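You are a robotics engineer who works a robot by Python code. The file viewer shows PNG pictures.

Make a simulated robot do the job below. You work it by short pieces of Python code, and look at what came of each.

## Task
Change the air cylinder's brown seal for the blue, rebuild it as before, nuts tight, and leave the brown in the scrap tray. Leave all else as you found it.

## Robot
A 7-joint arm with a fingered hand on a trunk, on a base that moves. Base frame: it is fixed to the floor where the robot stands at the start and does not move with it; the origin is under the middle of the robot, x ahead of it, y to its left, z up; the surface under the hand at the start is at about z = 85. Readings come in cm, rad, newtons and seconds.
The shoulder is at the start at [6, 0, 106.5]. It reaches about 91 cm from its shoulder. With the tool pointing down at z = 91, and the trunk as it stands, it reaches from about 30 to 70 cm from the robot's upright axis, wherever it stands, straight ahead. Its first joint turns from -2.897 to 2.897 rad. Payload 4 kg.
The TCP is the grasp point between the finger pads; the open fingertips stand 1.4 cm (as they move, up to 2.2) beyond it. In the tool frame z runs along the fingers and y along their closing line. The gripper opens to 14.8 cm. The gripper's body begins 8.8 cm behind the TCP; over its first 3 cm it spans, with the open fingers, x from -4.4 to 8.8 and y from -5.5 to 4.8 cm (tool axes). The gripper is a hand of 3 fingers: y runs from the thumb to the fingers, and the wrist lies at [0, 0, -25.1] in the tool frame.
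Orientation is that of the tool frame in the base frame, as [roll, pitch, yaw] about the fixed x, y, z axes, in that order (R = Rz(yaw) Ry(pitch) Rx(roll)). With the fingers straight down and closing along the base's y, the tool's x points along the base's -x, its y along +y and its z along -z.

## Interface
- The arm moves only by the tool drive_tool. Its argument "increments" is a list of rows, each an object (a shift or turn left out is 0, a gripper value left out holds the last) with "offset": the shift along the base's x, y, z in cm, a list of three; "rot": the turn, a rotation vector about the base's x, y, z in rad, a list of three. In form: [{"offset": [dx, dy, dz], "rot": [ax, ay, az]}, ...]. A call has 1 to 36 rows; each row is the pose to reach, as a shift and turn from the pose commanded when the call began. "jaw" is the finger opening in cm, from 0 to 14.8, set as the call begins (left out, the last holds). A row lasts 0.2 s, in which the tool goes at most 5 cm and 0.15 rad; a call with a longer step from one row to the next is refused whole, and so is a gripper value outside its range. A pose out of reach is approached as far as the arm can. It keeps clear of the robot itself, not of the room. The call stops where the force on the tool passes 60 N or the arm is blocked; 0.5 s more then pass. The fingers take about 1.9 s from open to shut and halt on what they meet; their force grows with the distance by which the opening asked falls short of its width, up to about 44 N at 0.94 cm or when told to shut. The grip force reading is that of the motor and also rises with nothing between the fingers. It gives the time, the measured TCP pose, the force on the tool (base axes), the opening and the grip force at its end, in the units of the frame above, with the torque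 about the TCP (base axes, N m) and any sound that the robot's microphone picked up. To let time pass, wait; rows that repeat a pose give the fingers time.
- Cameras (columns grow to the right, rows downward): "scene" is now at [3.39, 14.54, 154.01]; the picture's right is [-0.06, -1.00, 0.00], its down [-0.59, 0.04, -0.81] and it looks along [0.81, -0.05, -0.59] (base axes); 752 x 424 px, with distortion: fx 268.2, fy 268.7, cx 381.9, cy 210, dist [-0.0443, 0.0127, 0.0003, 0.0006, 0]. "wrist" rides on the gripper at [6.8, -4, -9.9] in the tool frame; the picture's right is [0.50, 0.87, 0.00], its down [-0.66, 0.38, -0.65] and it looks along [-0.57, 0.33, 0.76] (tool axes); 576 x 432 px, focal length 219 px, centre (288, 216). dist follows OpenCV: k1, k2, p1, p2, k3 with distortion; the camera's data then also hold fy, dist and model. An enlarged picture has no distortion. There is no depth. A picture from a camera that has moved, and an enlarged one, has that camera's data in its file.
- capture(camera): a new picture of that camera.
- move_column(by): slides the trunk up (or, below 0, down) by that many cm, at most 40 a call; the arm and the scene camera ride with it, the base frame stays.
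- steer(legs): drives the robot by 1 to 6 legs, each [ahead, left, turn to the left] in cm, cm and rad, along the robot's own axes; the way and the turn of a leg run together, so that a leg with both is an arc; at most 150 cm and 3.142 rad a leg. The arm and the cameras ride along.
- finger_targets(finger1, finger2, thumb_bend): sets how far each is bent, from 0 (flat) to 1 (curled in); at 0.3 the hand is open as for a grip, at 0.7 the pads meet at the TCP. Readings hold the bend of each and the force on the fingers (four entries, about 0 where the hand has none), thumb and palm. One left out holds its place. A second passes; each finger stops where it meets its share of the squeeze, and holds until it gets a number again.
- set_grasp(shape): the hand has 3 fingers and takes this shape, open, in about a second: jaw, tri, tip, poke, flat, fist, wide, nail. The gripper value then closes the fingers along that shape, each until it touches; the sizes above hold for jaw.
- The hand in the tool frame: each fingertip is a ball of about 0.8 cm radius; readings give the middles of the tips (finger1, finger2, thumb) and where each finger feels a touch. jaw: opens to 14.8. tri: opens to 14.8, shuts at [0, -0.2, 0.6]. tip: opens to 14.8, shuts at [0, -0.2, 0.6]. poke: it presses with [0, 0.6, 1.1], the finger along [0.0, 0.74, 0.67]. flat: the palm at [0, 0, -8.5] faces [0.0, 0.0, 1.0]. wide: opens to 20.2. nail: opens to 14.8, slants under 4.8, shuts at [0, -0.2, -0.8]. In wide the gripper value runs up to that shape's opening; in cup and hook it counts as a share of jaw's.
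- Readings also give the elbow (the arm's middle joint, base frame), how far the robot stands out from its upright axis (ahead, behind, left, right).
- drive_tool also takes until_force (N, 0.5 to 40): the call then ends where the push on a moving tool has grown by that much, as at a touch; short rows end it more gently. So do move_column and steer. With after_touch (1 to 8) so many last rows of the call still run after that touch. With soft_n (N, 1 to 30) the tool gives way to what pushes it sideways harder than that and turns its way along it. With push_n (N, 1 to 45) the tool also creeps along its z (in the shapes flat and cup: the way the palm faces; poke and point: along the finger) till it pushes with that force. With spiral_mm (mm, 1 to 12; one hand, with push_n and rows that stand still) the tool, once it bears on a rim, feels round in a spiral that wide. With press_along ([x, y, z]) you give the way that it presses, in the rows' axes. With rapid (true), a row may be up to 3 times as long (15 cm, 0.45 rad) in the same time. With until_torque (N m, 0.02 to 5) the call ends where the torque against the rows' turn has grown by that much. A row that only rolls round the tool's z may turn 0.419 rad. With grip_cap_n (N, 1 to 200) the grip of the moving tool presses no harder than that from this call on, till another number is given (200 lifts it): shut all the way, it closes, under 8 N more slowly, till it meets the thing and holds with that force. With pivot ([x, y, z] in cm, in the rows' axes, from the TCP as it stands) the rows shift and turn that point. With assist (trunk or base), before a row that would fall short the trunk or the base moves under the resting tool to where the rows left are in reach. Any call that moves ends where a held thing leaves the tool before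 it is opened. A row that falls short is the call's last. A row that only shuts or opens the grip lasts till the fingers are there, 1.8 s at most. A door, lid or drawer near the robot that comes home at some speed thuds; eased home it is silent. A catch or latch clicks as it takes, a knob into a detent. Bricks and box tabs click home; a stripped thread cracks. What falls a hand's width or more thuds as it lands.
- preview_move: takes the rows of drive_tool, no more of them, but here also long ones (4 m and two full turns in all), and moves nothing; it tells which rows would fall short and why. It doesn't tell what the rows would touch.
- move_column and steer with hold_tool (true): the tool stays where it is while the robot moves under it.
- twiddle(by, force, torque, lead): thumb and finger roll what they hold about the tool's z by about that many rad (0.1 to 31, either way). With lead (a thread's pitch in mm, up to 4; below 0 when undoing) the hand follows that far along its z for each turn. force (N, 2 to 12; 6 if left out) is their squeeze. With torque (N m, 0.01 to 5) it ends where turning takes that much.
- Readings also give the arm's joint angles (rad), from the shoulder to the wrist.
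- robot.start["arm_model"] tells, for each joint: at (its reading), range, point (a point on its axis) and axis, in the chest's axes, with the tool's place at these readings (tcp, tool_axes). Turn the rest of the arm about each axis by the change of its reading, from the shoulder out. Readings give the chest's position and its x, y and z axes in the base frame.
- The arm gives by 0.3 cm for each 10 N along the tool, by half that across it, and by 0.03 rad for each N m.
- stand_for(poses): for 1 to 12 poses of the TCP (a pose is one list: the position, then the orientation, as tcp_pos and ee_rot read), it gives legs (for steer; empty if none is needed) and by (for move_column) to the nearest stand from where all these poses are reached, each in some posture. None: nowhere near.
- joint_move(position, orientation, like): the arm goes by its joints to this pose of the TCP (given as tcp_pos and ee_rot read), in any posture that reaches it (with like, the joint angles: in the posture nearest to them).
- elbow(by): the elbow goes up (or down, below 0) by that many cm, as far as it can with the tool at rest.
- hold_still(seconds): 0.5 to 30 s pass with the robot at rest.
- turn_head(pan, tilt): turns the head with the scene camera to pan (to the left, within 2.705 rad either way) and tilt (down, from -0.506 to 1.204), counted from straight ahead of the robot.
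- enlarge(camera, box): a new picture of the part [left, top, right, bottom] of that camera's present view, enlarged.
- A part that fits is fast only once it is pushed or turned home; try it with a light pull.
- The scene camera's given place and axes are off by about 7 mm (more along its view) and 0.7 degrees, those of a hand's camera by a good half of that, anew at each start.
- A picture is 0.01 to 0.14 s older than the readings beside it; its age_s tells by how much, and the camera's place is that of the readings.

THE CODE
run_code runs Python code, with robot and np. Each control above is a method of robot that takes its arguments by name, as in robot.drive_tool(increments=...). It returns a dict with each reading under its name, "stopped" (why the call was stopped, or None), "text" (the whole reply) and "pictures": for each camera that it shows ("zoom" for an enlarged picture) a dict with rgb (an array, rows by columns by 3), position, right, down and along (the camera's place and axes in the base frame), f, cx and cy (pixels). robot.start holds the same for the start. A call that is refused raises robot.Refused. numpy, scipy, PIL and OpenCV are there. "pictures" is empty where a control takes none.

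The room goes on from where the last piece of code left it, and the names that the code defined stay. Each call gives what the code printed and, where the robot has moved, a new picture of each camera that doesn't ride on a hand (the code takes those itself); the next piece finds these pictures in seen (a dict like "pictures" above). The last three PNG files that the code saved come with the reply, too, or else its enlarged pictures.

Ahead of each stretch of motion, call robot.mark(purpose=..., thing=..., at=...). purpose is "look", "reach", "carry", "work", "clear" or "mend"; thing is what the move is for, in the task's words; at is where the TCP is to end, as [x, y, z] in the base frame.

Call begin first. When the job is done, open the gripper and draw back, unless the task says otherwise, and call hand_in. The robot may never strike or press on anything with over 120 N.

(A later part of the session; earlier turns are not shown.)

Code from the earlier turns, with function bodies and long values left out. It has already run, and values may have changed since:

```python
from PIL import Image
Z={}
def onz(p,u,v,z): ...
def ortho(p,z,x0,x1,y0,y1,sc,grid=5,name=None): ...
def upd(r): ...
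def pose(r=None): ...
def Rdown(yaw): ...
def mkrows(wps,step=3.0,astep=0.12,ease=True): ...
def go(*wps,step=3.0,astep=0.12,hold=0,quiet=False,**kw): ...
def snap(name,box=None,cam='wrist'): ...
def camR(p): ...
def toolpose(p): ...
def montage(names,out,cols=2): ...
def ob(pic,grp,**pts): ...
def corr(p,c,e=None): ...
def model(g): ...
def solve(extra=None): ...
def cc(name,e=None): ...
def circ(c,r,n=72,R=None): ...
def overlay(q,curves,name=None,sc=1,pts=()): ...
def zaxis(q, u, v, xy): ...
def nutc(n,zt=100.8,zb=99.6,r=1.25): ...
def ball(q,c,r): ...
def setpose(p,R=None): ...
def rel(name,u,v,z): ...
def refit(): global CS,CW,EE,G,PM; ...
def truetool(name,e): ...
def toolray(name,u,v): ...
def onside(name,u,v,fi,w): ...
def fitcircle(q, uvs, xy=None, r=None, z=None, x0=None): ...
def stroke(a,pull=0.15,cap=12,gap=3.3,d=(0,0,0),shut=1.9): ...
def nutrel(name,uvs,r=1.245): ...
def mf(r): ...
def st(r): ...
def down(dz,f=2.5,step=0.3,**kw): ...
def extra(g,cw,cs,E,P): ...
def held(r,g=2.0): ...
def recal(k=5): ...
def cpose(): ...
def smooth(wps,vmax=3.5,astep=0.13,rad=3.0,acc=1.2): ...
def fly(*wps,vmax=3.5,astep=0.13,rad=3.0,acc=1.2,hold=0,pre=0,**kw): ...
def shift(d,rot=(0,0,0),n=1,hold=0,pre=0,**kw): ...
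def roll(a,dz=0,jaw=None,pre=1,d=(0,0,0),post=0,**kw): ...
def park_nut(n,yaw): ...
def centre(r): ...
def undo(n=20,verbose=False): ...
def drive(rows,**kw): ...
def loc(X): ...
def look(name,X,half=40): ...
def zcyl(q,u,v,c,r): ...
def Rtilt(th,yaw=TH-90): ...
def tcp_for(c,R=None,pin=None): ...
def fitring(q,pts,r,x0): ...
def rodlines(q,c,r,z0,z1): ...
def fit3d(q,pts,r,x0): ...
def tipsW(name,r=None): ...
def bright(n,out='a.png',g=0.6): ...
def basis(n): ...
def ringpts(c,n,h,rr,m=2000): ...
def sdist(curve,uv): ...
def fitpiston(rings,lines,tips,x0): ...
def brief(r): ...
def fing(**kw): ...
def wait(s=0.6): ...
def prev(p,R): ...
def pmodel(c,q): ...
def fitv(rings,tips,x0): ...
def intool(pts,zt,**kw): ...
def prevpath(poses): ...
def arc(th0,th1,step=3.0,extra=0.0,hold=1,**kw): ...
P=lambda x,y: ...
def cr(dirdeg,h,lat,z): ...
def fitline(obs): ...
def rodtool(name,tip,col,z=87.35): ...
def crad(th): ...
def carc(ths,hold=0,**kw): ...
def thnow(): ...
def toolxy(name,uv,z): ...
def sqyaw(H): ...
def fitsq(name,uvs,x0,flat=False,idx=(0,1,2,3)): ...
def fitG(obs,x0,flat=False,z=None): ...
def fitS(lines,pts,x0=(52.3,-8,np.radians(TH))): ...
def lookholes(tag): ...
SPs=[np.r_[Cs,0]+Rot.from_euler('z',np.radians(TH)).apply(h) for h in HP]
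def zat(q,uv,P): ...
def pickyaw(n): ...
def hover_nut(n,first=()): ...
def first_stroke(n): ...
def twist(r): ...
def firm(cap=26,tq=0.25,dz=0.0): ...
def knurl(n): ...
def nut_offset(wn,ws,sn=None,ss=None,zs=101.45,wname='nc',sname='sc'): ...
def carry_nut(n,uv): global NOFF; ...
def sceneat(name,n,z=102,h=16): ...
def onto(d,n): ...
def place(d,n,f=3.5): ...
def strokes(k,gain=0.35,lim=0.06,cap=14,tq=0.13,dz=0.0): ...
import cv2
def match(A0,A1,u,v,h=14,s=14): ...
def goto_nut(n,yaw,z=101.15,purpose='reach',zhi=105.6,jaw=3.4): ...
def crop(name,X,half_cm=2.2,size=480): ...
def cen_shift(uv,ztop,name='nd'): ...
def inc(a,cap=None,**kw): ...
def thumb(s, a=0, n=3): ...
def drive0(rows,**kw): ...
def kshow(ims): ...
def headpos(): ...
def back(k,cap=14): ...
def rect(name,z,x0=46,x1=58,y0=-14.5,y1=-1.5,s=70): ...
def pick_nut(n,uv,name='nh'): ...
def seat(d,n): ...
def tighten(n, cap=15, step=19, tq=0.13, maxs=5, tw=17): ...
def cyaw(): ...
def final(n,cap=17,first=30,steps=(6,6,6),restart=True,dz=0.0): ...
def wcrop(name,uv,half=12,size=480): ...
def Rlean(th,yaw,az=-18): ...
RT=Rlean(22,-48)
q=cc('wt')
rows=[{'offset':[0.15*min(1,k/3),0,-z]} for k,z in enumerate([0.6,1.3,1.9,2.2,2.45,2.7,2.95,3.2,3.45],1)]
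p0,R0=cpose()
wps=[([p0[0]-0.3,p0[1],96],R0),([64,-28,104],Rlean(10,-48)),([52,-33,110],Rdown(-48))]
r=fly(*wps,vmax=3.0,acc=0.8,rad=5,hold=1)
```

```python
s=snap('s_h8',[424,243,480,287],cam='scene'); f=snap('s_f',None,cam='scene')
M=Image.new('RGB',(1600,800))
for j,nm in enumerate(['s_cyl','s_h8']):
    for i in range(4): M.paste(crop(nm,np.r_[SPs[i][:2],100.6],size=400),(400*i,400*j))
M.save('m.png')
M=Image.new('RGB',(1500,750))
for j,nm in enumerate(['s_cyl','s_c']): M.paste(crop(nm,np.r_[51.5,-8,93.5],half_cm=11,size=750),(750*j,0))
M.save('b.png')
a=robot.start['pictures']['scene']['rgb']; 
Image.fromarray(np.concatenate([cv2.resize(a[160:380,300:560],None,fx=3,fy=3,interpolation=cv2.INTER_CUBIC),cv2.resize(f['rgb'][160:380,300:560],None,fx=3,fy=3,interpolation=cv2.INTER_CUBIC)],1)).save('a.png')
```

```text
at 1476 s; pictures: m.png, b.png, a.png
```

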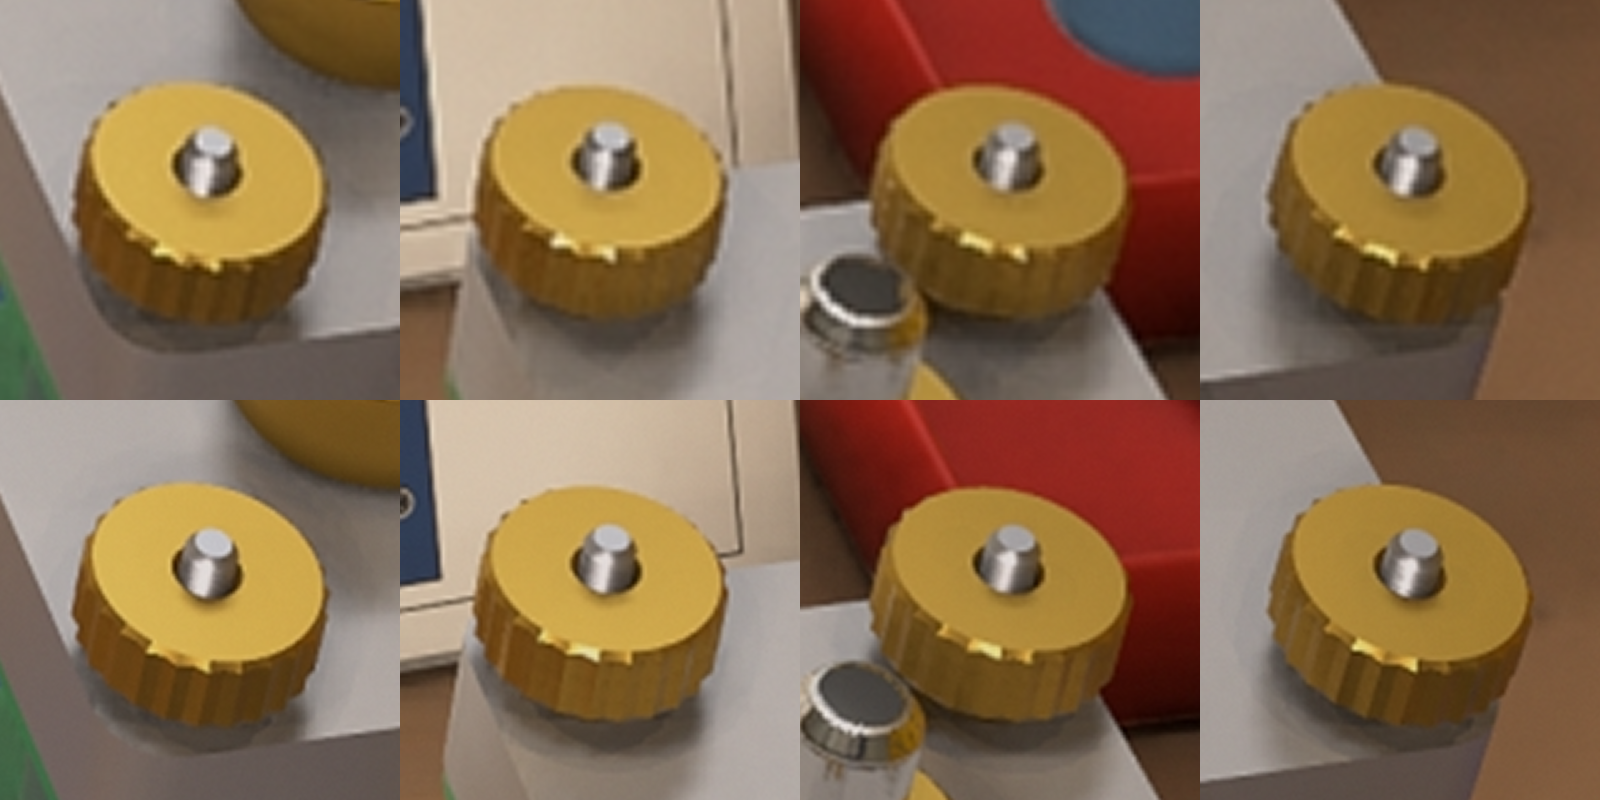

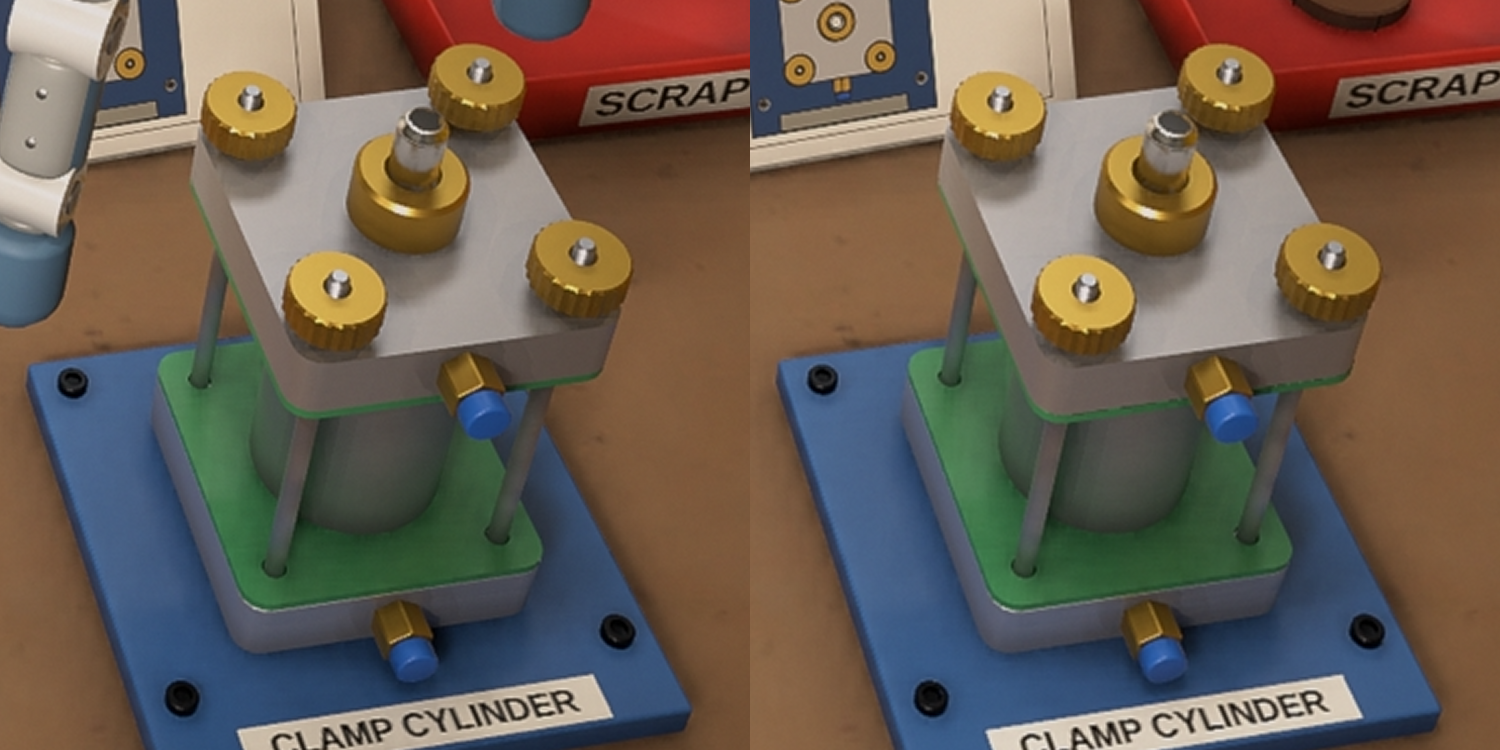

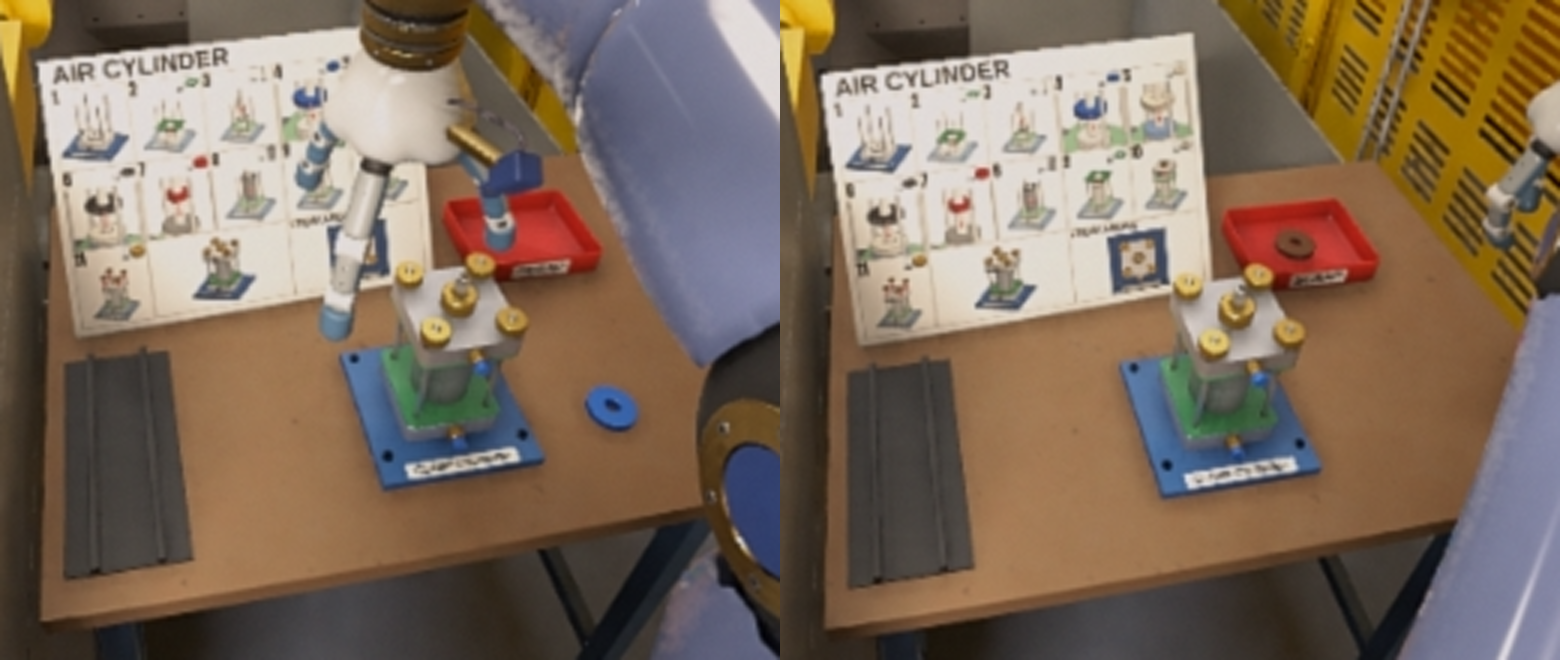

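Request:
hand_in()

```text
Handed in.
```

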